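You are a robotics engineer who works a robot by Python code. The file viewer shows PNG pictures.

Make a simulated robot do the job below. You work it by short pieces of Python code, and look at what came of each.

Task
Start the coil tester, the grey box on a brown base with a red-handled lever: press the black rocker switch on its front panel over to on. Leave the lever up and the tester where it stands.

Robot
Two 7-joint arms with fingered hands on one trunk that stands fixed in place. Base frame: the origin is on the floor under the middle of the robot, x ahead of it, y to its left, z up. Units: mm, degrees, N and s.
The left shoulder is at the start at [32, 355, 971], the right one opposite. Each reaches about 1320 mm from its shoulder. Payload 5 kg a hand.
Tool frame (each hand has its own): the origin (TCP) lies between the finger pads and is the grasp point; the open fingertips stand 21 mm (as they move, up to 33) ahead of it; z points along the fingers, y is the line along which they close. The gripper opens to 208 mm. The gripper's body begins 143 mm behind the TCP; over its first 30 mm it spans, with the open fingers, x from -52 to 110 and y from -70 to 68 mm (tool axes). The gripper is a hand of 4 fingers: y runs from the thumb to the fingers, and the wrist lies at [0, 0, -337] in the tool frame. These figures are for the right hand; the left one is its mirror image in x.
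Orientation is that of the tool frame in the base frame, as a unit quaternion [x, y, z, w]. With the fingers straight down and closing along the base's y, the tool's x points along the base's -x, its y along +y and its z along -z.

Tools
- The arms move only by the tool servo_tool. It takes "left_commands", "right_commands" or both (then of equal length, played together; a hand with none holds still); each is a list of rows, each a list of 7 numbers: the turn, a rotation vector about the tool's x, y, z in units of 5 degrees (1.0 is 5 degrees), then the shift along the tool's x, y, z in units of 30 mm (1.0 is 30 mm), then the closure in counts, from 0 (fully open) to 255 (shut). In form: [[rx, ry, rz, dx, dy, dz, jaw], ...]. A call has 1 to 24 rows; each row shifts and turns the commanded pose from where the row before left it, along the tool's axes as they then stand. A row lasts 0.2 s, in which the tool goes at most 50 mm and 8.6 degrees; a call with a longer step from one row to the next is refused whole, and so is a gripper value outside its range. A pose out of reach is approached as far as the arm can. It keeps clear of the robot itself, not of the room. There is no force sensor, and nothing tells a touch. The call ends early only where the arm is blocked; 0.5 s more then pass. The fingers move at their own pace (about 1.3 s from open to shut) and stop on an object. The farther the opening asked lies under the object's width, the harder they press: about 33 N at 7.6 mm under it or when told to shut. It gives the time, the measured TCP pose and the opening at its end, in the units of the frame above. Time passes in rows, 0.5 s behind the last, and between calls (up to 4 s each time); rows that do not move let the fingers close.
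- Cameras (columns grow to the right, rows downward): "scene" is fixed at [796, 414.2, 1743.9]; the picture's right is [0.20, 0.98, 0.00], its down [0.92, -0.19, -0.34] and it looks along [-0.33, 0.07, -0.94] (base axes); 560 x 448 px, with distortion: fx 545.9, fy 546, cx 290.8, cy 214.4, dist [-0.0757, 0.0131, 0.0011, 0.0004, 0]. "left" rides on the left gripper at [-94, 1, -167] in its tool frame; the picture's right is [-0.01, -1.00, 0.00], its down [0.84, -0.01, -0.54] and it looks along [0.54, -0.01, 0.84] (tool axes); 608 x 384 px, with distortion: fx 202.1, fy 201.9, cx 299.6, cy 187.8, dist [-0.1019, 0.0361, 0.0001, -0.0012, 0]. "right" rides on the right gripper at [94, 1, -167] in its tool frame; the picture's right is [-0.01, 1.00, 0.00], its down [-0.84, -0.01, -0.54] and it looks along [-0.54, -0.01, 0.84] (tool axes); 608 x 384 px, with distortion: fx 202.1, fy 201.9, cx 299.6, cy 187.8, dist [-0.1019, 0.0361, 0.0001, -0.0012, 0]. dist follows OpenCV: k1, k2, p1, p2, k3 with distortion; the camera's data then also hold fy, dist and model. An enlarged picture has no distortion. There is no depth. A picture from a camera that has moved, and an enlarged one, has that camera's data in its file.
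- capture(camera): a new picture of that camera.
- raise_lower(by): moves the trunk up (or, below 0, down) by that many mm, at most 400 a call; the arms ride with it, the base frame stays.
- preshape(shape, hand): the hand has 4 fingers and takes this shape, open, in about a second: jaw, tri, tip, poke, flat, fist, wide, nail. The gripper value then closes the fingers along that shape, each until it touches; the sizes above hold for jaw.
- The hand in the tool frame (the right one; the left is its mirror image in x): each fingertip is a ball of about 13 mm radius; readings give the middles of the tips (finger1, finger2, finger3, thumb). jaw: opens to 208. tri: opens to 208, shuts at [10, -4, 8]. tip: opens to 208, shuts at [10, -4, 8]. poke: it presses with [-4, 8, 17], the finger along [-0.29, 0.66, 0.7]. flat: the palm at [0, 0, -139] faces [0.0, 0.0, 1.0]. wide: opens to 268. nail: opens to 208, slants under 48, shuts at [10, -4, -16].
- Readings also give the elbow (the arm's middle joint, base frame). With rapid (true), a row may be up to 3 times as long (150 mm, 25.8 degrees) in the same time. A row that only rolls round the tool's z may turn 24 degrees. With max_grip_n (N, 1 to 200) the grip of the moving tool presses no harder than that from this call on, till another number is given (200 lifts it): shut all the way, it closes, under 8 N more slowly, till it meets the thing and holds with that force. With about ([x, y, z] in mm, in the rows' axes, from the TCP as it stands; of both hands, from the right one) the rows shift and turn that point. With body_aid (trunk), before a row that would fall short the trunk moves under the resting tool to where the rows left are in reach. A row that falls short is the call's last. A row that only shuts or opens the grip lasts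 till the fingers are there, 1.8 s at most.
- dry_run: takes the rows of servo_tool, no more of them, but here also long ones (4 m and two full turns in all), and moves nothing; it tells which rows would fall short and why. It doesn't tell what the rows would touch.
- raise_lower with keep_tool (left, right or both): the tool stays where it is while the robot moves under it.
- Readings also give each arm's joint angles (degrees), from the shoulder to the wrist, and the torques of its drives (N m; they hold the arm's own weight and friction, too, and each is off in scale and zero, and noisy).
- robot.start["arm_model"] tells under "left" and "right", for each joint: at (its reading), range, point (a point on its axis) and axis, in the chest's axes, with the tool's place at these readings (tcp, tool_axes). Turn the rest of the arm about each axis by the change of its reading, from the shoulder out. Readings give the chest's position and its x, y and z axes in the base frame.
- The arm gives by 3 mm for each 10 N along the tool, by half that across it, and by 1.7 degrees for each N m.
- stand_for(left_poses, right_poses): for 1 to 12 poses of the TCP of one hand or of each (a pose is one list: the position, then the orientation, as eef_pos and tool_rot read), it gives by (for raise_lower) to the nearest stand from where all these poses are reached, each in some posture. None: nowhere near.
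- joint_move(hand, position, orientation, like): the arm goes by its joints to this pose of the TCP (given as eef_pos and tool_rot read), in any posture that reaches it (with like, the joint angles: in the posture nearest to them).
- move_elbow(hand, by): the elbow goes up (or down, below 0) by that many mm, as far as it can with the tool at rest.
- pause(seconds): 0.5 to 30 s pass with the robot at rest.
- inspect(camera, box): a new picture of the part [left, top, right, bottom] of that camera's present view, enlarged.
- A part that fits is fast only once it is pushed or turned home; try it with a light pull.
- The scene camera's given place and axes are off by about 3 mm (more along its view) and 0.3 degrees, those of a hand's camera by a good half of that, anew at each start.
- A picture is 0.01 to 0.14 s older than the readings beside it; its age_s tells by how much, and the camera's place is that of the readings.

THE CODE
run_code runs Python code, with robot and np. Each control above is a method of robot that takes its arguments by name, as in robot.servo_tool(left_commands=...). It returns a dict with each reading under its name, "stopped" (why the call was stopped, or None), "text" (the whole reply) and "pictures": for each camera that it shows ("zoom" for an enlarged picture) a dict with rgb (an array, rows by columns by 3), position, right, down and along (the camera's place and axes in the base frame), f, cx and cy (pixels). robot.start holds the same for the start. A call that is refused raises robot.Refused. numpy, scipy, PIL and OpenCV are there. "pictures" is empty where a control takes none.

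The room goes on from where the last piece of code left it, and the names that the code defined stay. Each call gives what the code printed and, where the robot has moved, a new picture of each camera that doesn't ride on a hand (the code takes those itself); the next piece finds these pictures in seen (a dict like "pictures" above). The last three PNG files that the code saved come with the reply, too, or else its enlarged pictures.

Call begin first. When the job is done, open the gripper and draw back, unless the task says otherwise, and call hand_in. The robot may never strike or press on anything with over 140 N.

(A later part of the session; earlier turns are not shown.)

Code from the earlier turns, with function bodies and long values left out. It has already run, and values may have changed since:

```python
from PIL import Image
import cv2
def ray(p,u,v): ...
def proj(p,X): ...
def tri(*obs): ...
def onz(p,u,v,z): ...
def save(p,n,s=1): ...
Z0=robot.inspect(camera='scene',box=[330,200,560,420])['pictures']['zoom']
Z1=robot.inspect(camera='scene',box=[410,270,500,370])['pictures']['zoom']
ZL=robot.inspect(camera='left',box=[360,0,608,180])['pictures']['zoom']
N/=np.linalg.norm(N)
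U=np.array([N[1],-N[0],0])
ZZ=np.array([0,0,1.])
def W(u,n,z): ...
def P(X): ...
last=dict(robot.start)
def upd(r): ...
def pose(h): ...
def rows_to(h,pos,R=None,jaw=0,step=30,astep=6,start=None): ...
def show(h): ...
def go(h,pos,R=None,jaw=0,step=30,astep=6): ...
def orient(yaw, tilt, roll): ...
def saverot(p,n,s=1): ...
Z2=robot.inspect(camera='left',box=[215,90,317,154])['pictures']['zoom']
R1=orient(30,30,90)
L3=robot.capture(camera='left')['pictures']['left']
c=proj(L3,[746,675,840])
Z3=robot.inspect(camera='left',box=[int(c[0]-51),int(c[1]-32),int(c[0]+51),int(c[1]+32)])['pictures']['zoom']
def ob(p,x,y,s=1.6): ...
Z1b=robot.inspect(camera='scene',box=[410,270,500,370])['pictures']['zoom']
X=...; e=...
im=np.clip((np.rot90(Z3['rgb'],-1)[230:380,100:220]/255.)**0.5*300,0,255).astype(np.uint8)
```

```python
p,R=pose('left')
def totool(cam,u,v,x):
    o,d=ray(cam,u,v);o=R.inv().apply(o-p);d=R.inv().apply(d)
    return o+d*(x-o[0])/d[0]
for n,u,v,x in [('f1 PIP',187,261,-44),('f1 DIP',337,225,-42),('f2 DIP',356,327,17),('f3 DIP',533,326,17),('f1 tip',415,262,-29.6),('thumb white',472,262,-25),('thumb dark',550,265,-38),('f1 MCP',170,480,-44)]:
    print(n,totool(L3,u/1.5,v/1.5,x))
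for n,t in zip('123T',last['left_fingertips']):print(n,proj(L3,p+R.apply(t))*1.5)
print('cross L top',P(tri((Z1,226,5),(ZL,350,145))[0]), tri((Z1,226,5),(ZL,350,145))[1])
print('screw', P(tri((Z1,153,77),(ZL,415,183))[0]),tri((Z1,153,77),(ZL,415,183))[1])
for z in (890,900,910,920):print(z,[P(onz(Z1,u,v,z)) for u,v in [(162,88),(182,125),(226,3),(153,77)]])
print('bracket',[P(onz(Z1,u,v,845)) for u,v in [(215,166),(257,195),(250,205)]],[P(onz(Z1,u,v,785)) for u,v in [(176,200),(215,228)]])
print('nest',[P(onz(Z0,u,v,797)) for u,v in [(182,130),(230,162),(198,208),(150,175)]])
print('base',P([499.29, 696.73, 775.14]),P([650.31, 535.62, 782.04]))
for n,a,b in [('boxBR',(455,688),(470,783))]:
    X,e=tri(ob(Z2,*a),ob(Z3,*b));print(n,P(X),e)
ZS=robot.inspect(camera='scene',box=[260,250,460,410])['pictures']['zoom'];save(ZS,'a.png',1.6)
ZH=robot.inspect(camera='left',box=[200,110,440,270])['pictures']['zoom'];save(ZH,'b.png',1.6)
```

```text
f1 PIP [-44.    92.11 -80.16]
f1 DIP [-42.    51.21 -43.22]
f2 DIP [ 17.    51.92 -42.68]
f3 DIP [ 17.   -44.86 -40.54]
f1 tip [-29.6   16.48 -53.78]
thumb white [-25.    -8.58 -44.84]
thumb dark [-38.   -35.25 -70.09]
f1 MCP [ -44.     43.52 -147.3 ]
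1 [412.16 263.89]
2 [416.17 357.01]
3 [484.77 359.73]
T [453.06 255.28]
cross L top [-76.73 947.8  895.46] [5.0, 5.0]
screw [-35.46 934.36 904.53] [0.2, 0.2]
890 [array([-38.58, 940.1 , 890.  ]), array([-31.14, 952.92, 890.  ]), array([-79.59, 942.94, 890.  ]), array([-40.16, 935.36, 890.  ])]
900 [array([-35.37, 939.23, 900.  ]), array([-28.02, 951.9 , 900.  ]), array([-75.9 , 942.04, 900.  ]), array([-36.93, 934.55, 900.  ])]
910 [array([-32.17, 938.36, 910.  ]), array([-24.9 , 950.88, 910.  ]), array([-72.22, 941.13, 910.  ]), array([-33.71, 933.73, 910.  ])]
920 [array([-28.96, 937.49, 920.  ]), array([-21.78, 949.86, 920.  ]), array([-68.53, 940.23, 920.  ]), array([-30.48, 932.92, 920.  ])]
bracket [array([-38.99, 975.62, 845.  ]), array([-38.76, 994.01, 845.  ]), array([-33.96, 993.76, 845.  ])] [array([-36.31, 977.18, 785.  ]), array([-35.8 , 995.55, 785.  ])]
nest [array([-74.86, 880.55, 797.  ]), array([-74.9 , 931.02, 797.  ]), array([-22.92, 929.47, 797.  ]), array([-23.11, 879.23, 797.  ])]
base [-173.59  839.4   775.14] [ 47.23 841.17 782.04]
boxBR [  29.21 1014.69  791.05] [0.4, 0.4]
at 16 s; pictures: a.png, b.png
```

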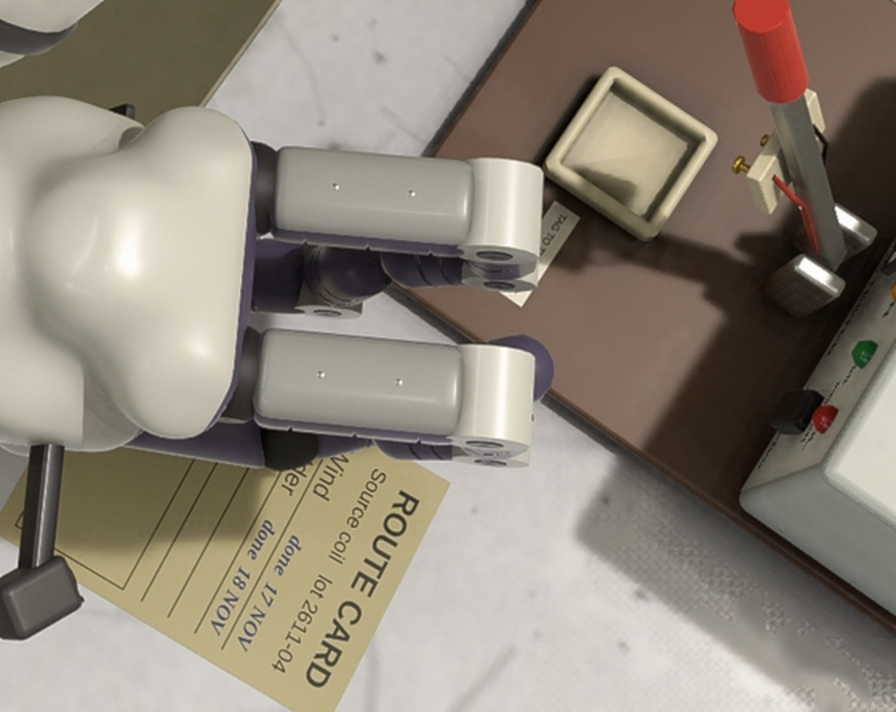

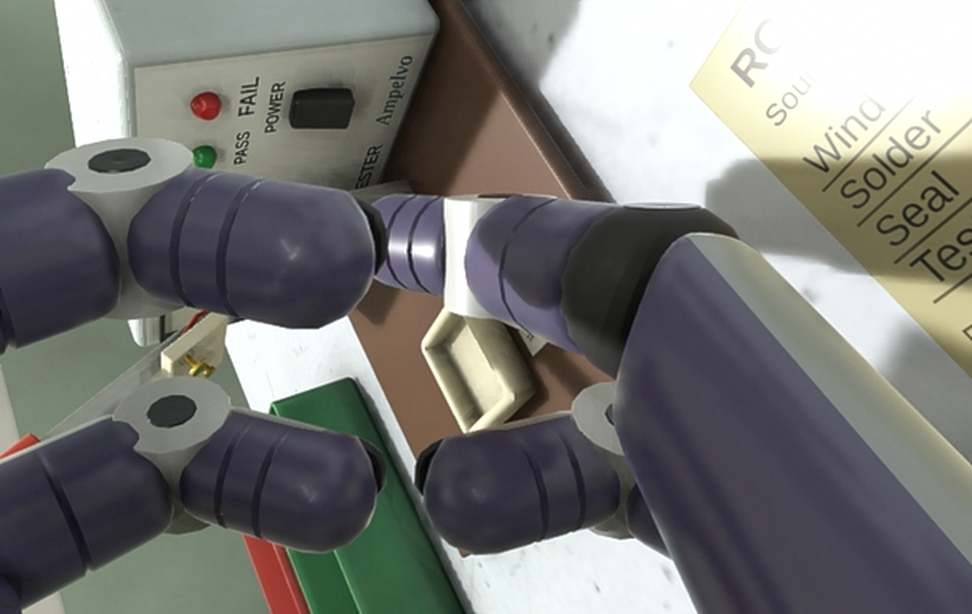

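```python
TIP=np.array([-2.6,4.8,8.8])
def seg(a,b,r,n=6): return [list(np.array(a)+(np.array(b)-np.array(a))*t)+[r] for t in np.linspace(0,1,n)]
S=[];names=[]
for nm,x,s in [('f1',-29,1),('f2',29,1),('f3',29,-1)]:
    q=seg((x,40*s,-145),(x,92*s,-80),18)+seg((x,92*s,-80),(x,51*s,-43),16)+seg((x,51*s,-43),(x,15*s,-48),14);S+=q;names+=[nm]*len(q)
q=seg((-29,-40,-145),(-29,-55,-60),18)+seg((-29,-55,-60),(-14,-22,-19),15);S+=q;names+=['th']*len(q)
q=[[x,y,z,25] for x in(-31,31) for y in(-49,0,49) for z in(-160,-200)];S+=q;names+=['palm']*len(q)
q=seg((-94,0,-172),(-115,0,-185),22,2);S+=q;names+=['cam']*len(q)
q=seg((0,0,-220),(0,0,-337),60);S+=q;names+=['wrist']*len(q)
S=np.array(S,float)
boxes={'table':((-900,760,0),(900,1500,778)),'base':((-181,838,770),(47,1140,790)),'box':((-180,1008,790),(35,1125,915)),'nest':((-82,879,790),(-23,931,805)),'bracket':((-72,975,790),(-34,996,850)),'cross':((-83,930,885),(-26,955,915)),'lamps':((-52,1001,878),(17,1010,893))}
LV=np.array(seg((-52,987,835),(-52,905,1010),13,20))
M=np.array([U,N,ZZ])
def clear(ball,R,full=False):
    pts=(M@R.apply(S[:,:3]-TIP).T).T+ball;out={}
    for k,(lo,hi) in boxes.items():
        d=np.linalg.norm(np.maximum(0,np.maximum(np.array(lo)-pts,pts-np.array(hi))),axis=1)-S[:,3];i=d.argmin();out[k]=(round(d[i],1),names[i])
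    d=(np.linalg.norm(pts[:,None]-LV[None,:,:3],axis=2)-LV[None,:,3]).min(1)-S[:,3];i=d.argmin();out['lever']=(round(d[i],1),names[i])
    return out if full else min(v[0] for v in out.values())
ball=np.array([4,990,833.])
res=[]
for yaw in range(0,50,5):
    for tilt in range(10,60,5):
        for roll in range(-30,211,15):
            R=orient(yaw,tilt,roll);c=min(clear(ball,R),clear(ball-[0,25,0],R))
            res.append((c,yaw,tilt,roll))
res.sort(reverse=True)
for x in res[:15]:print(x)
print()
for x in [x for x in res if x[3]<=120][:15]:
    R=orient(*x[1:]);print(x,'finger·n',round(float(R.apply([.29,.66,.7])@N),2),clear(ball,R,True))
```

```text
(np.float64(11.0), 30, 35, 120)
(np.float64(10.1), 35, 35, 120)
(np.float64(9.5), 25, 35, 120)
(np.float64(9.0), 45, 30, 120)
(np.float64(7.5), 40, 35, 120)
(np.float64(6.8), 25, 40, 120)
(np.float64(6.7), 30, 40, 120)
(np.float64(6.6), 40, 30, 135)
(np.float64(6.6), 35, 30, 135)
(np.float64(6.6), 30, 30, 135)
(np.float64(6.6), 25, 30, 135)
(np.float64(6.3), 40, 25, 150)
(np.float64(6.3), 35, 25, 150)
(np.float64(6.3), 30, 25, 150)
(np.float64(6.3), 25, 25, 150)

(np.float64(11.0), 30, 35, 120) finger·n 0.89 {'table': (np.float64(23.2), 'th'), 'base': (np.float64(11.2), 'th'), 'box': (np.float64(13.0), 'f1'), 'nest': (np.float64(14.0), 'f3'), 'bracket': (np.float64(41.3), 'f3'), 'cross': (np.float64(12.9), 'f2'), 'lamps': (np.float64(11.0), 'f2'), 'lever': (np.float64(27.0), 'f2')}
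(np.float64(10.1), 35, 35, 120) finger·n 0.85 {'table': (np.float64(23.2), 'th'), 'base': (np.float64(11.6), 'th'), 'box': (np.float64(10.1), 'f1'), 'nest': (np.float64(19.2), 'f3'), 'bracket': (np.float64(43.8), 'f2'), 'cross': (np.float64(16.3), 'f2'), 'lamps': (np.float64(10.9), 'f2'), 'lever': (np.float64(30.0), 'f2')}
(np.float64(9.5), 25, 35, 120) finger·n 0.93 {'table': (np.float64(23.2), 'th'), 'base': (np.float64(11.2), 'th'), 'box': (np.float64(13.2), 'f2'), 'nest': (np.float64(10.7), 'f3'), 'bracket': (np.float64(37.9), 'f3'), 'cross': (np.float64(9.5), 'f2'), 'lamps': (np.float64(11.1), 'f2'), 'lever': (np.float64(23.7), 'f2')}
(np.float64(9.0), 45, 30, 120) finger·n 0.74 {'table': (np.float64(15.1), 'th'), 'base': (np.float64(9.2), 'th'), 'box': (np.float64(9.0), 'f1'), 'nest': (np.float64(24.4), 'f3'), 'bracket': (np.float64(49.5), 'th'), 'cross': (np.float64(26.0), 'f2'), 'lamps': (np.float64(13.6), 'f2'), 'lever': (np.float64(38.9), 'f2')}
(np.float64(7.5), 40, 35, 120) finger·n 0.8 {'table': (np.float64(23.2), 'th'), 'base': (np.float64(13.5), 'th'), 'box': (np.float64(7.5), 'f1'), 'nest': (np.float64(23.2), 'f3'), 'bracket': (np.float64(46.0), 'f2'), 'cross': (np.float64(19.7), 'f2'), 'lamps': (np.float64(10.6), 'f2'), 'lever': (np.float64(32.8), 'f2')}
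(np.float64(6.8), 25, 40, 120) finger·n 0.94 {'table': (np.float64(31.4), 'th'), 'base': (np.float64(19.4), 'th'), 'box': (np.float64(6.9), 'f2'), 'nest': (np.float64(18.6), 'f3'), 'bracket': (np.float64(36.5), 'f3'), 'cross': (np.float64(7.5), 'f2'), 'lamps': (np.float64(6.8), 'f2'), 'lever': (np.float64(20.9), 'f2')}
(np.float64(6.7), 30, 40, 120) finger·n 0.9 {'table': (np.float64(31.4), 'th'), 'base': (np.float64(19.4), 'th'), 'box': (np.float64(6.7), 'f2'), 'nest': (np.float64(21.2), 'f3'), 'bracket': (np.float64(39.8), 'f3'), 'cross': (np.float64(10.6), 'f2'), 'lamps': (np.float64(7.0), 'f2'), 'lever': (np.float64(24.0), 'f2')}
(np.float64(6.2), 20, 35, 120) finger·n 0.95 {'table': (np.float64(23.2), 'th'), 'base': (np.float64(11.2), 'th'), 'box': (np.float64(13.3), 'f2'), 'nest': (np.float64(10.4), 'f3'), 'bracket': (np.float64(34.5), 'f3'), 'cross': (np.float64(6.2), 'f2'), 'lamps': (np.float64(11.1), 'f2'), 'lever': (np.float64(20.3), 'f2')}
(np.float64(5.9), 35, 40, 120) finger·n 0.86 {'table': (np.float64(31.4), 'th'), 'base': (np.float64(19.8), 'th'), 'box': (np.float64(5.9), 'f1'), 'nest': (np.float64(23.9), 'f3'), 'bracket': (np.float64(42.2), 'f2'), 'cross': (np.float64(13.6), 'f2'), 'lamps': (np.float64(7.1), 'f2'), 'lever': (np.float64(26.9), 'f2')}
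(np.float64(5.7), 40, 30, 120) finger·n 0.79 {'table': (np.float64(15.1), 'th'), 'base': (np.float64(5.7), 'th'), 'box': (np.float64(11.5), 'f1'), 'nest': (np.float64(19.2), 'f3'), 'bracket': (np.float64(47.4), 'th'), 'cross': (np.float64(22.7), 'f2'), 'lamps': (np.float64(14.3), 'f2'), 'lever': (np.float64(36.1), 'f2')}
(np.float64(5.7), 40, 15, 15) finger·n 0.04 {'table': (np.float64(6.3), 'f3'), 'base': (np.float64(10.2), 'f3'), 'box': (np.float64(5.7), 'th'), 'nest': (np.float64(16.0), 'f2'), 'bracket': (np.float64(46.5), 'f1'), 'cross': (np.float64(9.7), 'f1'), 'lamps': (np.float64(29.2), 'th'), 'lever': (np.float64(30.6), 'f1')}
(np.float64(5.5), 35, 15, 0) finger·n 0.11 {'table': (np.float64(21.9), 'f2'), 'base': (np.float64(9.9), 'f2'), 'box': (np.float64(7.7), 'th'), 'nest': (np.float64(6.2), 'f2'), 'bracket': (np.float64(41.4), 'f1'), 'cross': (np.float64(5.5), 'f1'), 'lamps': (np.float64(23.2), 'th'), 'lever': (np.float64(28.2), 'f1')}
(np.float64(5.2), 25, 30, -30) finger·n 0.11 {'table': (np.float64(19.9), 'f2'), 'base': (np.float64(7.9), 'f2'), 'box': (np.float64(6.9), 'th'), 'nest': (np.float64(10.2), 'f2'), 'bracket': (np.float64(33.8), 'f1'), 'cross': (np.float64(8.2), 'f1'), 'lamps': (np.float64(5.2), 'th'), 'lever': (np.float64(23.1), 'f1')}
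(np.float64(5.1), 45, 35, 120) finger·n 0.75 {'table': (np.float64(23.2), 'th'), 'base': (np.float64(16.4), 'th'), 'box': (np.float64(5.1), 'f1'), 'nest': (np.float64(28.0), 'f3'), 'bracket': (np.float64(48.3), 'f2'), 'cross': (np.float64(22.7), 'f2'), 'lamps': (np.float64(10.4), 'f2'), 'lever': (np.float64(35.2), 'f2')}
(np.float64(4.9), 40, 10, 0) finger·n 0.07 {'table': (np.float64(16.9), 'f2'), 'base': (np.float64(4.9), 'f2'), 'box': (np.float64(6.1), 'th'), 'nest': (np.float64(8.8), 'f2'), 'bracket': (np.float64(46.5), 'f1'), 'cross': (np.float64(14.2), 'f1'), 'lamps': (np.float64(24.8), 'th'), 'lever': (np.float64(37.1), 'f1')}
at 16 s; pictures: none, as the robot has not moved
```

```python
RP=orient(30,35,120)
def tcp_for(ball,R=RP): return W(*ball)-R.apply(np.array(last['left_fingertips'][3]))
def ballnow():
    p,R=pose('left');return p+R.apply(last['left_fingertips'][3])
print(last['left_fingertips'])
print(robot.dry_run(left_commands=rows_to('left',tcp_for([50,905,865]),RP))['text'])
r=go('left',tcp_for([50,905,865]),RP,step=15,astep=4)
print(clear(np.array([12,955,842.]),RP,True))
r=go('left',tcp_for([12,955,842]),RP,step=10,astep=4)
print('ball',P(ballnow()),last['left_fingertips'])
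def look():
    L=robot.capture(camera='left')['pictures']['left']
    c=proj(L,W(3,1000,842))*.5+proj(L,ballnow())*.5
    ZH=robot.inspect(camera='left',box=[int(c[0]-76),int(c[1]-48),int(c[0]+76),int(c[1]+48)])['pictures']['zoom']
    ZS=robot.inspect(camera='scene',box=[375,270,500,370])['pictures']['zoom']
    save(L,'a.png',1.5);save(ZH,'b.png',1.6);save(ZS,'c.png',1.6)
    print('ball in ZH',proj(ZH,ballnow())*1.6,'in ZS',proj(ZS,ballnow())*1.6)
    return L,ZH,ZS
L4,ZH4,ZS4=look()
```

```text
[[-28.4, 17.8, -53.3], [28.4, 18.8, -53.1], [29.9, -17.9, -53.3], [-0.4, -1.0, 8.9]]
every row is in reach
left fingertips at the last pose, as now bent (base frame): [[717.0, 521.0, 903.0], [674.0, 552.0, 927.0], [652.0, 540.0, 902.0], [700.0, 579.0, 867.0]]
left pos [696.7 572.4 873.2] unz [ 51.65 900.2  873.2 ] q [0.357, 0.812, 0.459, -0.053] elbow [344.9, 651.1, 1246.7] joints [-42.5, 141.6, 44.4, 114.6, -103.5, 103.6, -77.0] stopped None
{'table': (np.float64(32.2), 'th'), 'base': (np.float64(20.7), 'th'), 'box': (np.float64(45.5), 'f1'), 'nest': (np.float64(28.0), 'f3'), 'bracket': (np.float64(68.9), 'th'), 'cross': (np.float64(22.8), 'f2'), 'lamps': (np.float64(46.2), 'f2'), 'lever': (np.float64(36.7), 'f2')}
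left pos [707.3 630.8 845.9] unz [ 15.91 947.59 845.9 ] q [0.354, 0.813, 0.459, -0.051] elbow [328.9, 684.6, 1224.5] joints [-42.7, 137.1, 40.3, 113.7, -109.1, 100.1, -79.5] stopped None
ball [ 12.43 953.29 839.92] [[-28.4, 17.8, -53.3], [28.4, 18.8, -53.1], [29.9, -17.9, -53.3], [-0.4, -1.0, 8.9]]
ball in ZH [578.55 362.52] in ZS [268.24 391.26]
at 19 s; pictures: scene, a.png, b.png, c.png
```

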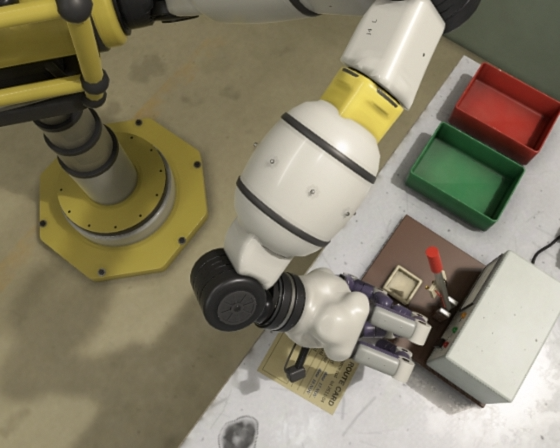

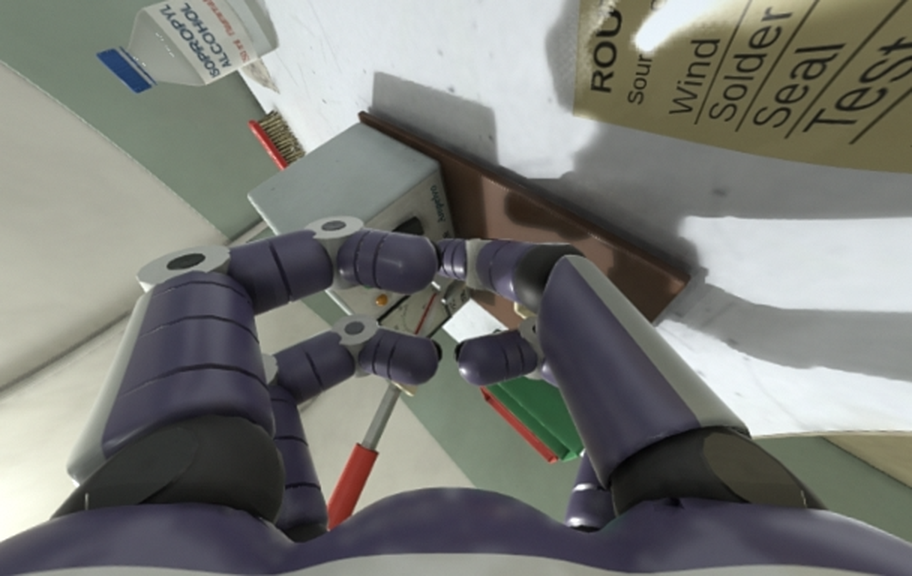

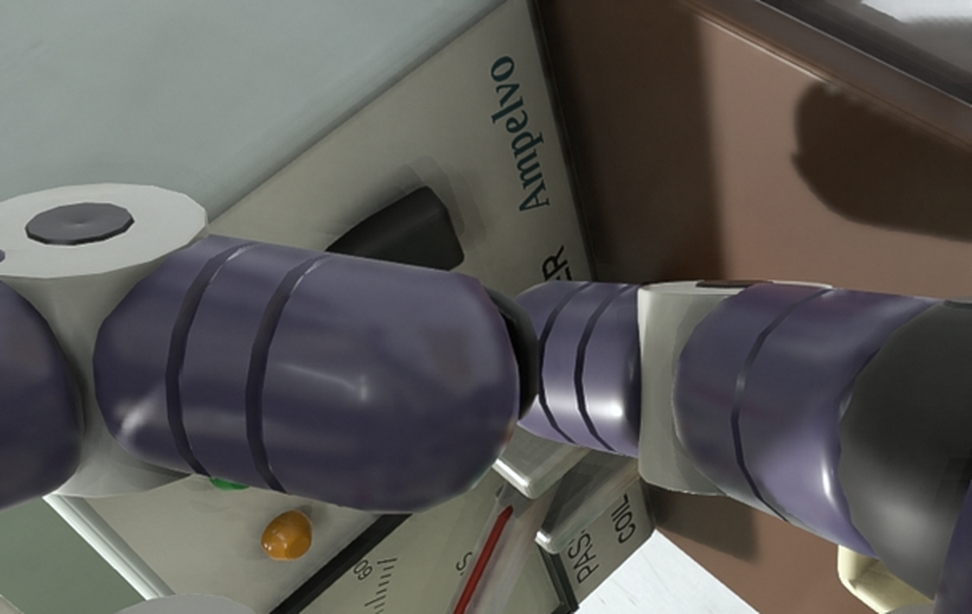

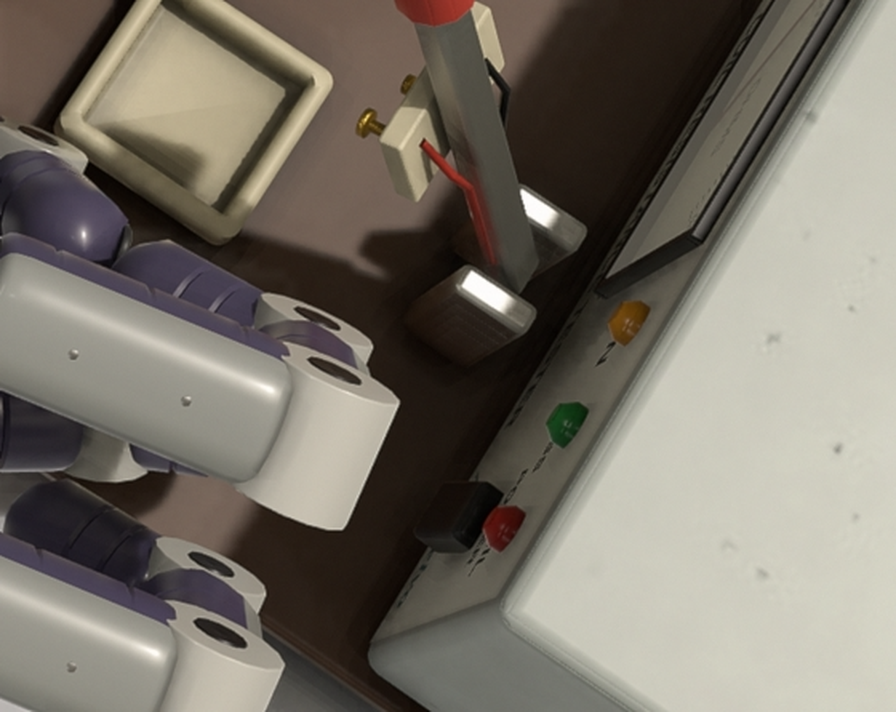

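```python
feat={'TL':((253,440),(204,408)),'TR':((314,438),(266,420)),'BL':((255,543),(203,555)),'BR':((317,546),(270,567)),'panBR':((443,677),(441,768)),'A':((235,636),(211,654))}
F={k:tri(ob(Z2,*a),ob(Z3,*b))[0] for k,(a,b) in feat.items()}
def overlay(Z,name,s=2):
    im=cv2.resize(np.clip((Z['rgb']/255.)**.7*270,0,255).astype(np.uint8),None,fx=s,fy=s,interpolation=cv2.INTER_CUBIC)
    for k,X in F.items():
        q=(proj(Z,X)+.5)*s;cv2.circle(im,(int(q[0]),int(q[1])),3,(0,255,255),-1);cv2.putText(im,k,(int(q[0])+4,int(q[1])),0,.45,(0,255,255))
    b=ballnow();q=(proj(Z,b)+.5)*s;rr=13*Z['f']/((b-Z['position'])@Z['along'])*s
    cv2.circle(im,(int(q[0]),int(q[1])),int(rr),(255,255,0),1)
    Image.fromarray(im).save(name)
overlay(ZH4,'a.png')
def ob2(p,x,y,s=1.6): return (p,(x+.5)/s-.5,(y+.5)/s-.5)
for k,c in [('BR',(445,213)),('BL',(463,262)),('A',(548,206))]:
    X,e=tri(ob(Z2,*feat[k][0]),ob(Z3,*feat[k][1]),ob2(ZH4,*c));print(k,P(X),e)
X,e=tri(ob(Z2,68,297),ob2(ZH4,295,546));print('amber',P(X),e)
X,e=tri(ob2(ZH4,295,546),ob2(ZS4,613,318));print('amber scene',P(X),e)
```

```text
BR [  9.69 998.6  830.95] [0.7, 0.6, 0.2]
BL [ -4.45 998.47 830.54] [0.3, 0.3, 0.5]
A [ -19.43 1008.78  802.6 ] [0.9, 0.8, 0.5]
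amber [ -45.37 1003.46  885.87] [0.7, 0.7]
amber scene [ -36.79 1000.87  886.89] [2.6, 2.6]
at 19 s; pictures: a.png
```

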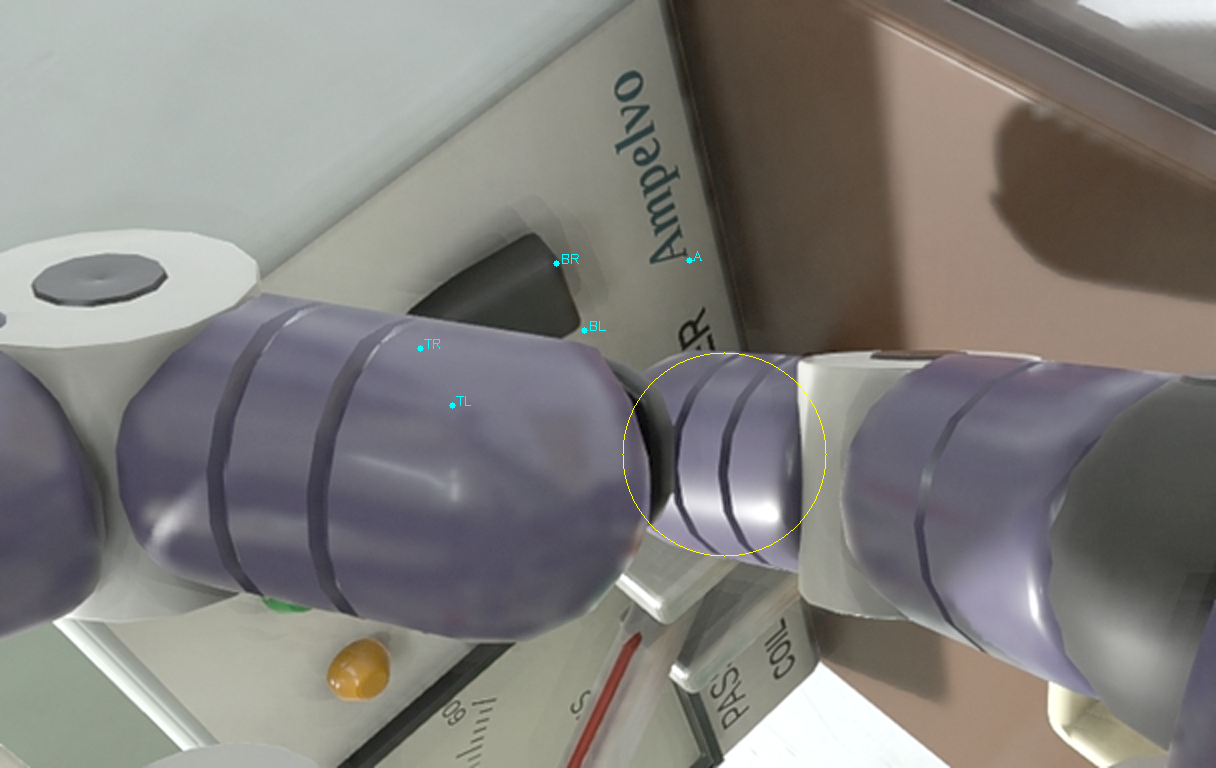

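```python
upd(robot.pause(seconds=1));print('ball',P(ballnow()))
r=go('left',tcp_for([2.8,975,834.5]),RP,step=5,astep=2)
upd(robot.pause(seconds=1));print('ball',P(ballnow()),last['left_fingertips'],last['left_joint torques'])
L5,ZH5,ZS5=look();overlay(ZH5,'b.png')
```

```text
ball [ 12.64 953.23 839.82]
left pos [719.9 654.8 841.5] unz [  6.81 973.13 841.5 ] q [0.357, 0.812, 0.459, -0.05] elbow [320.9, 694.9, 1215.1] joints [-42.8, 135.6, 39.2, 112.3, -111.1, 98.5, -81.8] stopped None
ball [  3.46 978.64 835.52] [[-28.4, 17.8, -53.3], [28.4, 18.8, -53.1], [29.9, -17.9, -53.3], [-0.4, -1.0, 8.9]] [54.95, 13.77, 21.04, -10.75, -3.51, 2.59, -0.44]
ball in ZH [546.36 336.74] in ZS [376.27 426.23]
at 23 s; pictures: scene, a.png, c.png, b.png
```

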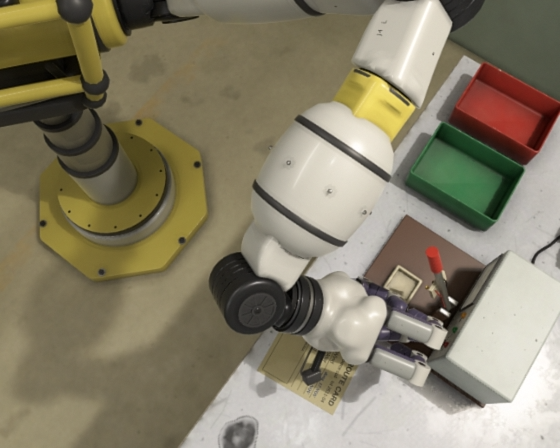

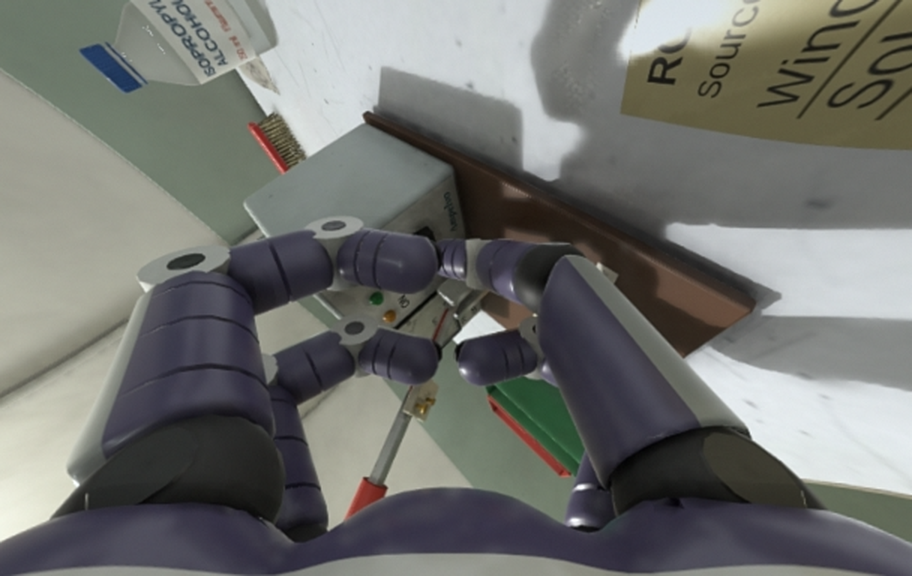

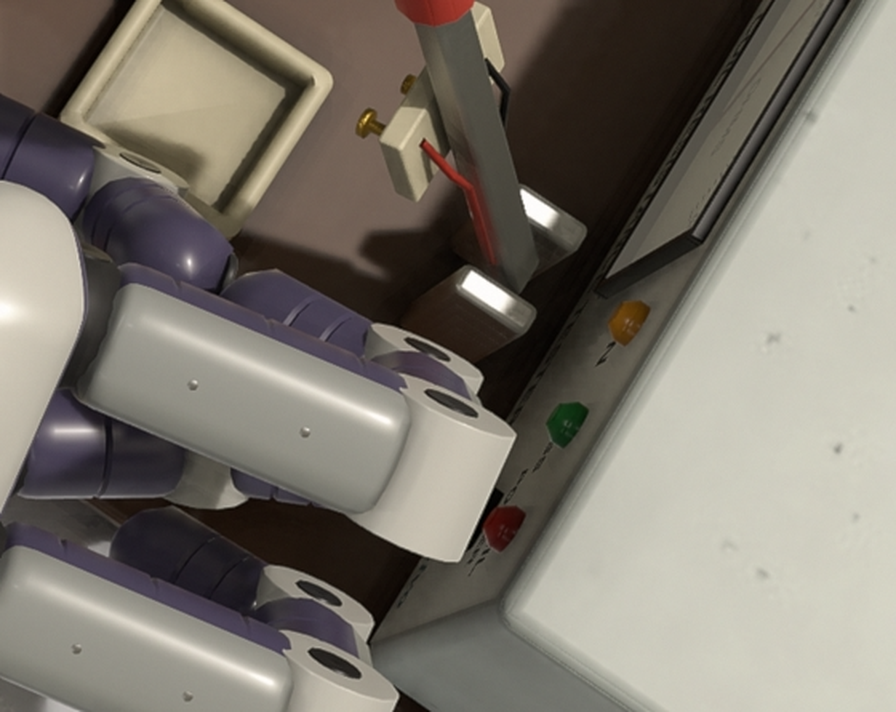

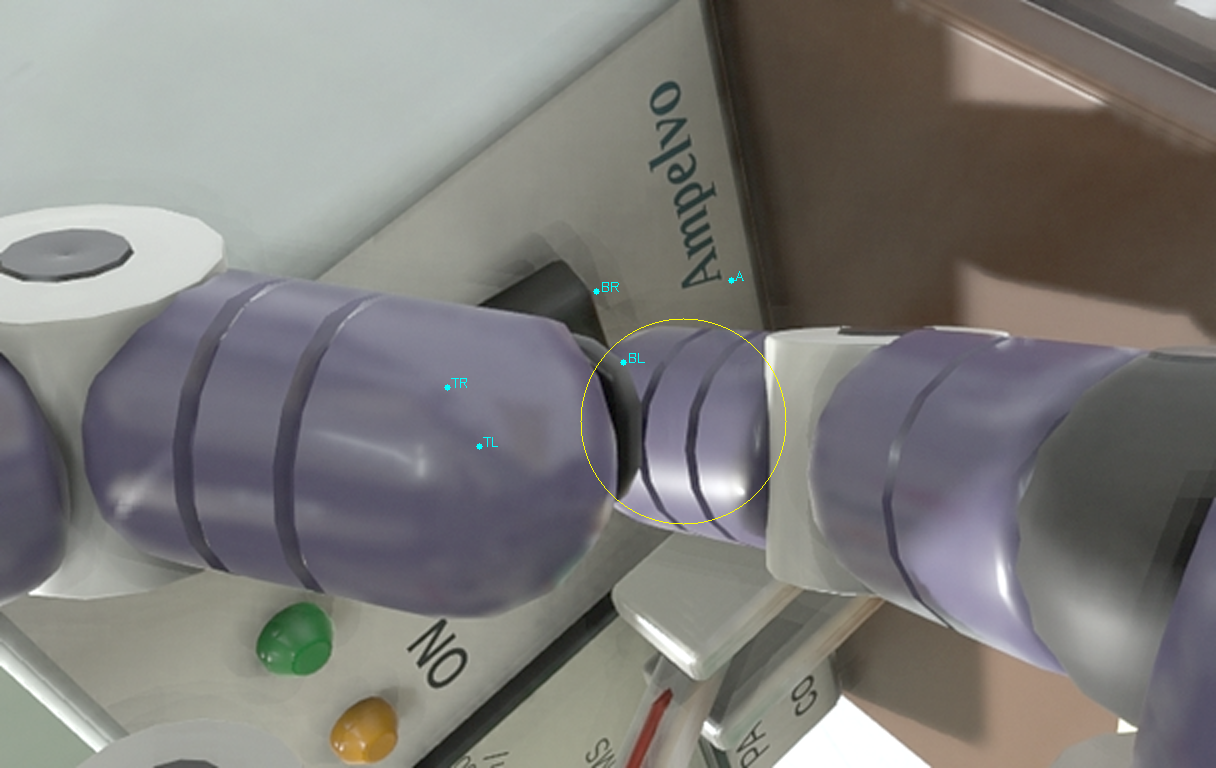

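```python
def nudge(du,dn,dz,n=2):
    d=RP.inv().apply(W(du,dn,dz))/n/30
    r=upd(robot.servo_tool(left_commands=[[0,0,0]+[float(x) for x in d]+[0]]*n))
    Z=robot.inspect(camera='scene',box=[375,270,500,370])['pictures']['zoom']
    amb=Z['rgb'][197:207,388:398].reshape(-1,3).mean(0)
    print('ball',P(ballnow()),'thumb',last['left_fingertips'][3],'tq',last['left_joint torques'],'amber',amb,r['stopped'])
    return amb
a0=ZS5['rgb'][197:207,388:398].reshape(-1,3).mean(0);print(a0)
for d in (4,2,2,1.5,1.5):
    a=nudge(0,d,0)
    if np.abs(a-a0).max()>20:break
L6,ZH6,ZS6=look();overlay(ZH6,'b.png')
```

```text
[95.22 63.48 24.77]
ball [  4.99 980.75 836.02] thumb [-0.4, -1.0, 8.9] tq [55.82, 13.68, 21.33, -11.2, -3.38, 2.51, -0.72] amber [94.48 63.13 24.87] None
ball [  4.3  984.13 835.32] thumb [-0.4, -1.0, 8.9] tq [54.91, 14.06, 21.69, -11.47, -3.45, 2.8, -0.35] amber [94.12 62.73 24.97] None
ball [  3.29 984.51 835.32] thumb [-0.4, -1.0, 8.9] tq [55.81, 14.0, 21.0, -10.18, -3.45, 2.86, -0.34] amber [93.93 62.56 24.58] None
ball [  3.32 985.57 835.72] thumb [-0.4, -1.0, 8.9] tq [54.42, 13.55, 18.93, -11.32, -3.52, 2.55, -0.52] amber [93.74 62.66 24.76] None
ball [  3.5  988.13 836.12] thumb [-0.4, -1.0, 8.9] tq [57.64, 13.02, 21.73, -10.68, -3.66, 2.59, -0.44] amber [93.04 62.03 24.27] None
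ball in ZH [530.43 319.17] in ZS [411.56 449.92]
at 26 s; pictures: scene, a.png, c.png, b.png
```

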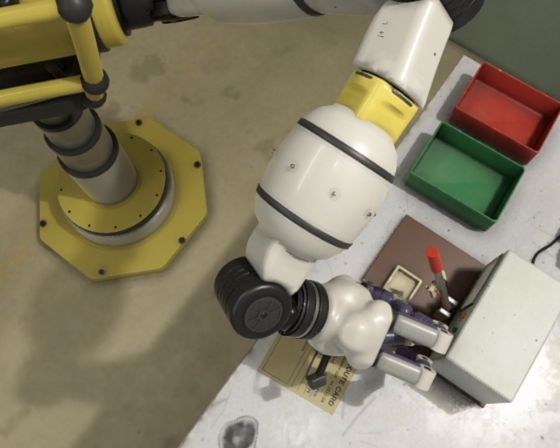

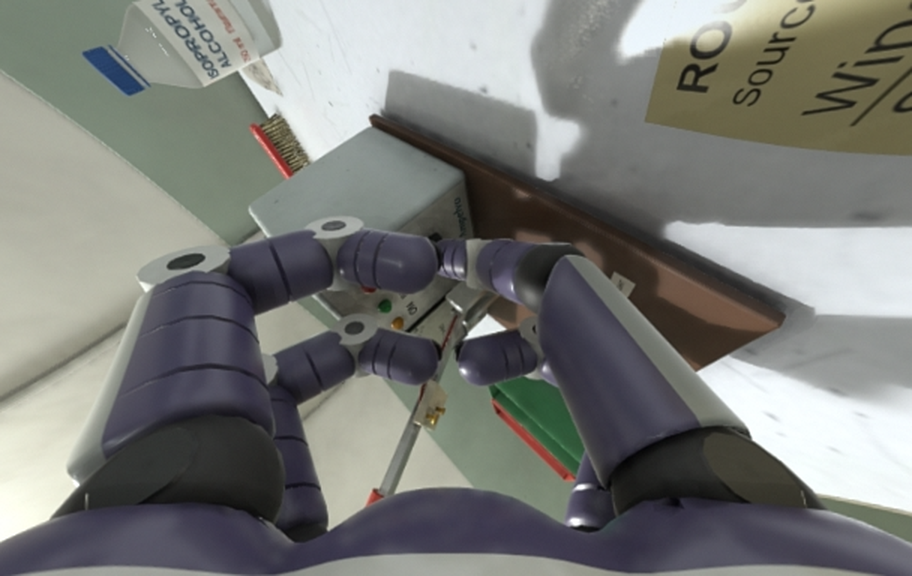

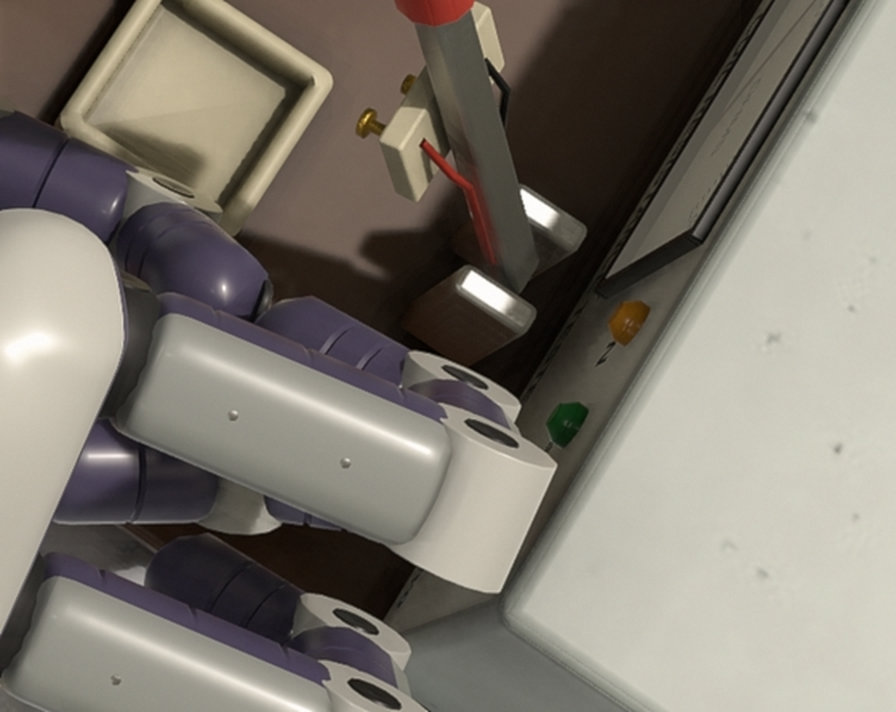

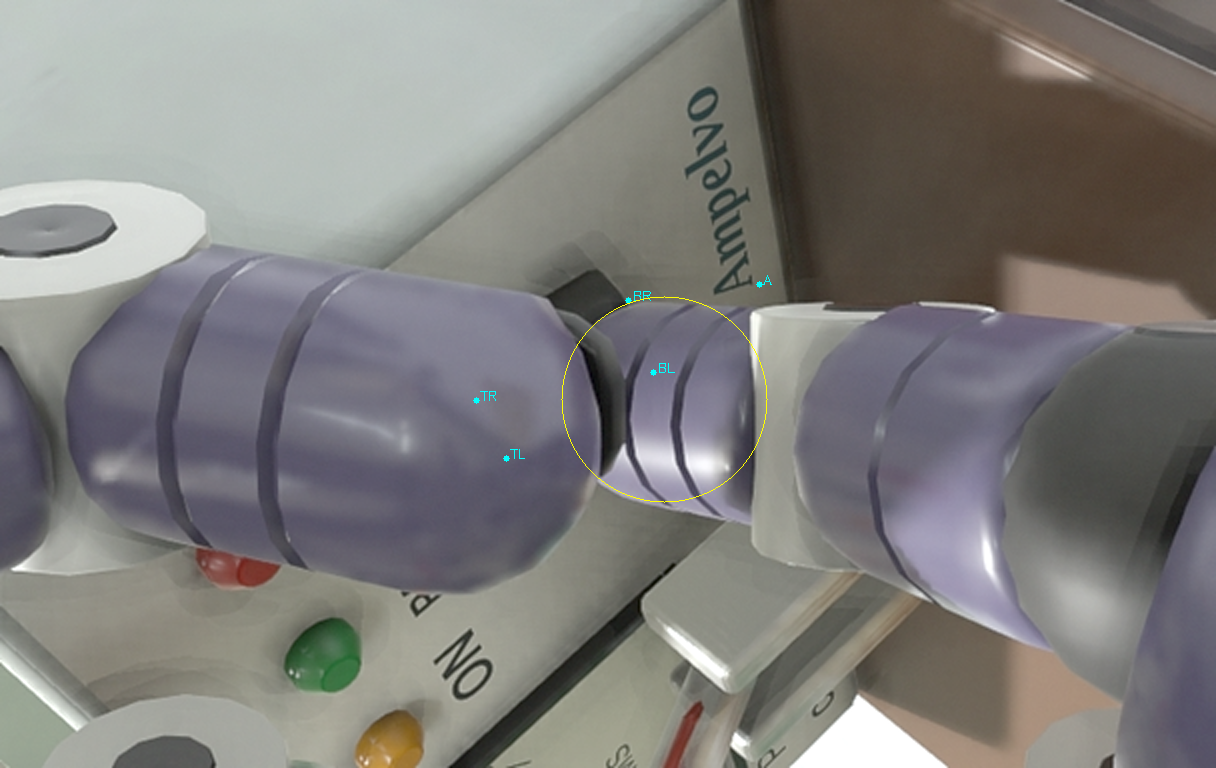

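```python
t0=np.array([55.5,13.7,21,-11,-3.45,2.68,-.45])
for i,d in enumerate((1.2,1.2,1.2,1.2)):
    a=nudge(-0.5 if i==0 else 0,d,-1 if i==0 else 0)
    dt=np.array(last['left_joint torques'])-t0
    if np.abs(a-a0).max()>20 or np.hypot(dt[4],dt[5])>2.5:break
L7,ZH7,ZS7=look();overlay(ZH7,'b.png')
```

```text
ball [  2.36 988.58 835.13] thumb [-0.1, -0.6, 8.2] tq [57.51, 14.83, 20.92, -10.89, -3.68, 2.62, -0.22] amber [92.69 61.87 24.6 ] None
ball [  2.67 989.81 834.61] thumb [0.0, -1.0, 9.2] tq [55.45, 12.35, 20.85, -11.72, -4.17, 2.68, -0.44] amber [92.98 62.23 24.52] None
ball [  2.19 991.48 835.7 ] thumb [0.0, -1.0, 9.2] tq [57.2, 13.85, 21.91, -13.24, -4.29, 2.46, -0.58] amber [252.98 234.17 119.62] None
ball in ZH [525.94 316.28] in ZS [426.3  454.01]
at 29 s; pictures: scene, a.png, c.png, b.png
```

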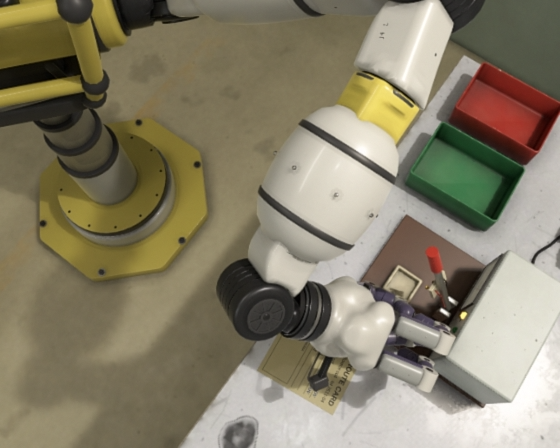

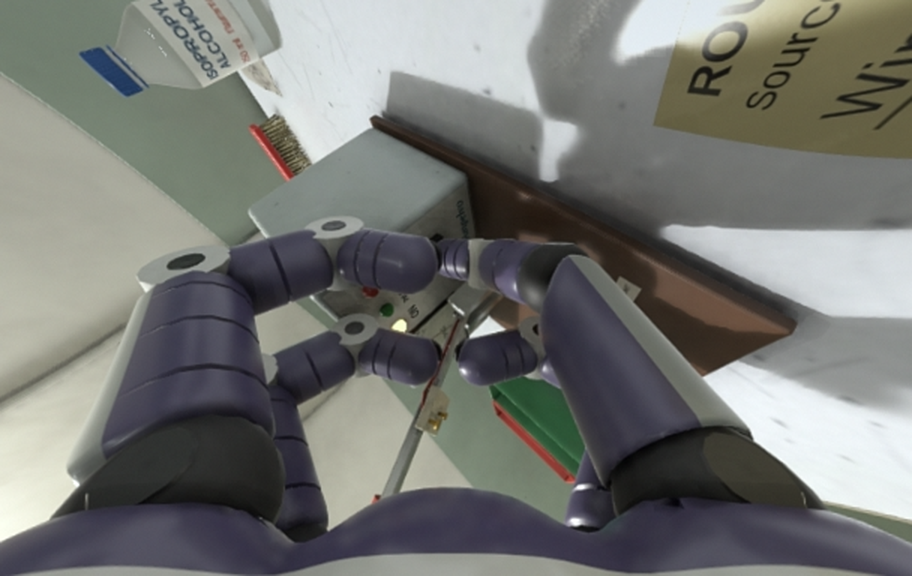

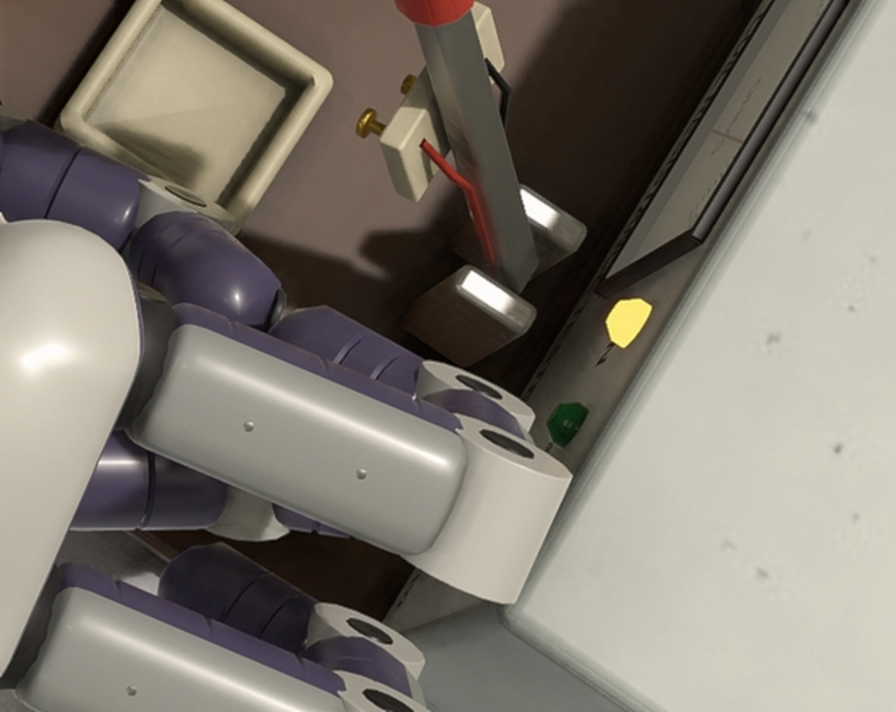

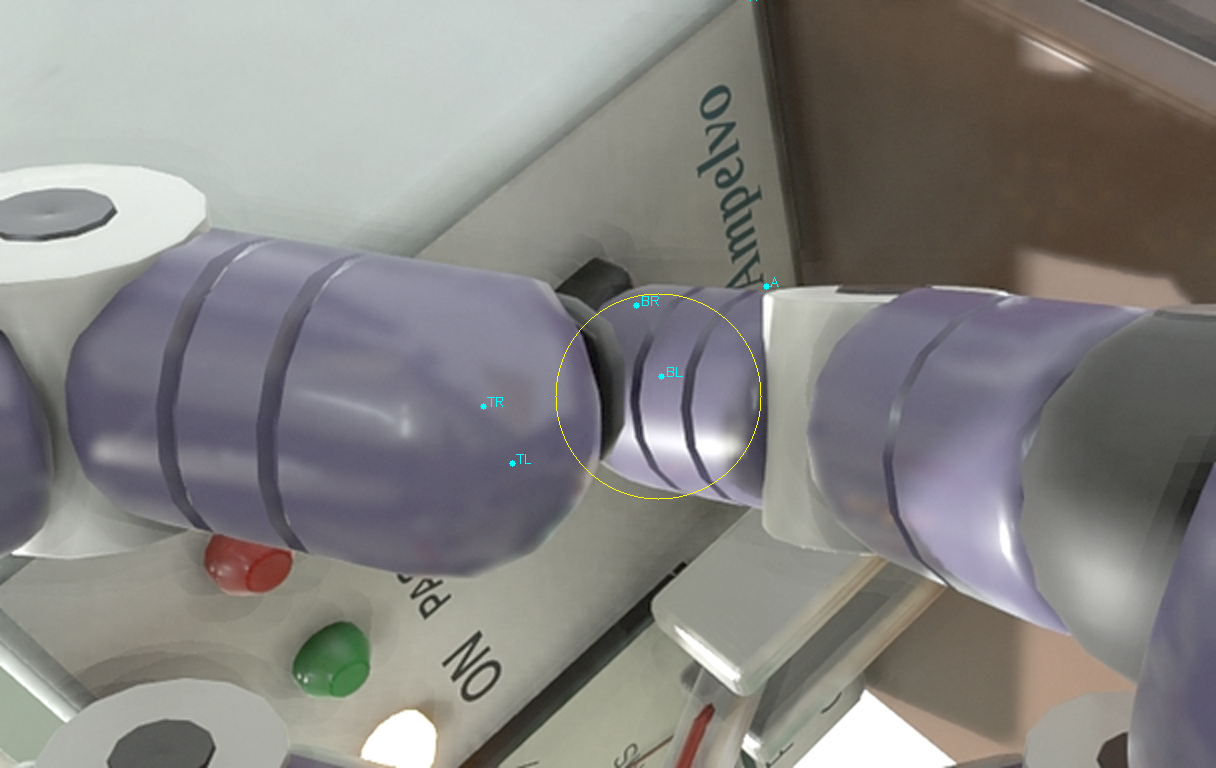

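```python
nudge(0,-15,0,n=3)
nudge(10,-25,8,n=3)
r=go('left',tcp_for([50,890,868]),RP,step=15)
r=go('left',W(75,780,900),orient(15,30,90),step=20,astep=5)
upd(robot.pause(seconds=3))
L8=robot.capture(camera='left')['pictures']['left']
c=proj(L8,W(0,1003,848))
Z8=robot.inspect(camera='left',box=[int(c[0]-51),int(c[1]-32),int(c[0]+51),int(c[1]+32)])['pictures']['zoom'];saverot(Z8,'a.png',1.6)
Z9=robot.inspect(camera='scene',box=[410,270,500,370])['pictures']['zoom'];save(Z9,'b.png',1.6)
```

```text
ball [  3.17 977.62 834.93] thumb [-0.2, -0.7, 8.9] tq [53.76, 15.24, 21.23, -12.15, -3.23, 2.62, -0.59] amber [253.03 233.98 119.61] None
ball [ 11.77 950.98 843.59] thumb [-0.3, -0.6, 7.8] tq [54.54, 13.44, 21.04, -10.79, -3.05, 2.83, -0.6] amber [253.16 234.03 119.62] None
left pos [688.7 559.6 874. ] unz [ 55.64 885.64 874.  ] q [0.355, 0.813, 0.46, -0.05] elbow [347.0, 645.3, 1251.0] joints [-42.3, 142.3, 45.0, 116.0, -102.7, 104.2, -74.9] stopped None
left pos [623.5 475.1 899.8] unz [ 73.54 780.43 899.8 ] q [0.241, 0.831, 0.481, 0.14] elbow [336.6, 630.7, 1274.2] joints [-39.3, 143.9, 50.9, 132.6, -104.8, 107.6, -41.6] stopped None
at 37 s; pictures: scene, a.png, b.png
```

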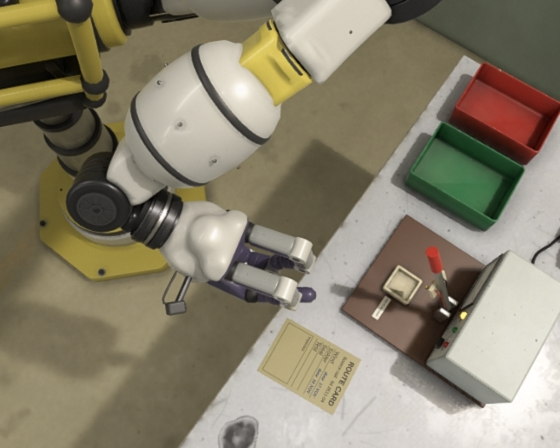

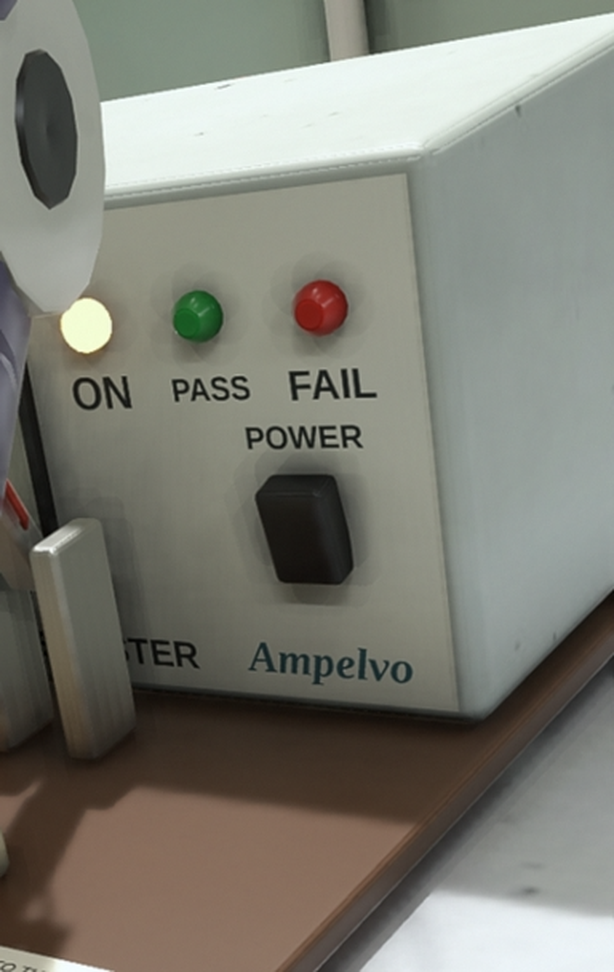

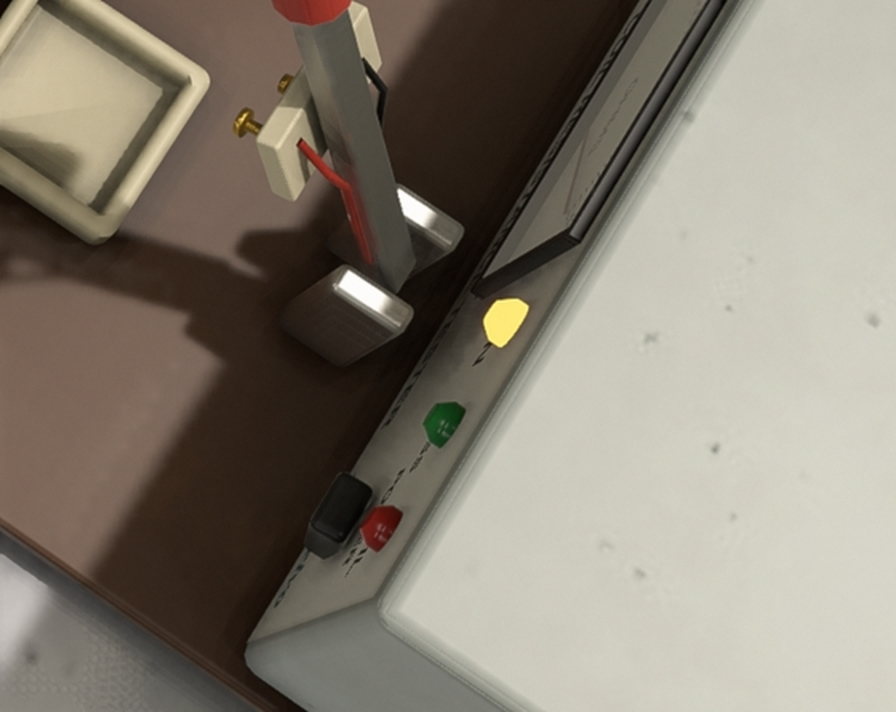

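```python
R0=orient(0,90,0)
print(robot.dry_run(left_commands=rows_to('left',W(60,700,1020),R0))['text'])
r=go('left',W(60,700,1020),R0)
r=upd(robot.preshape(shape='jaw',hand='left'))
r=upd(robot.pause(seconds=2));print(last['left_gripper_width'],last['left_shape'])
ZE=robot.inspect(camera='scene',box=[330,200,560,420])['pictures']['zoom']
Image.fromarray(np.hstack([Z0['rgb'],ZE['rgb']])).save('a.png')
```

```text
every row is in reach
left fingertips at the last pose, as now bent (base frame): [[564.0, 462.0, 1073.0], [521.0, 423.0, 1072.0], [545.0, 396.0, 1073.0], [555.0, 429.0, 1012.0]]
left pos [ 554.6  428.1 1020.6] unz [  61.37  697.91 1020.6 ] q [-0.366, 0.93, -0.003, 0.005] elbow [218.0, 744.1, 1244.4] joints [-28.4, 126.7, 60.7, 105.8, -53.6, 100.7, 0.0] stopped None
207.4 jaw
at 44 s; pictures: scene, a.png
```

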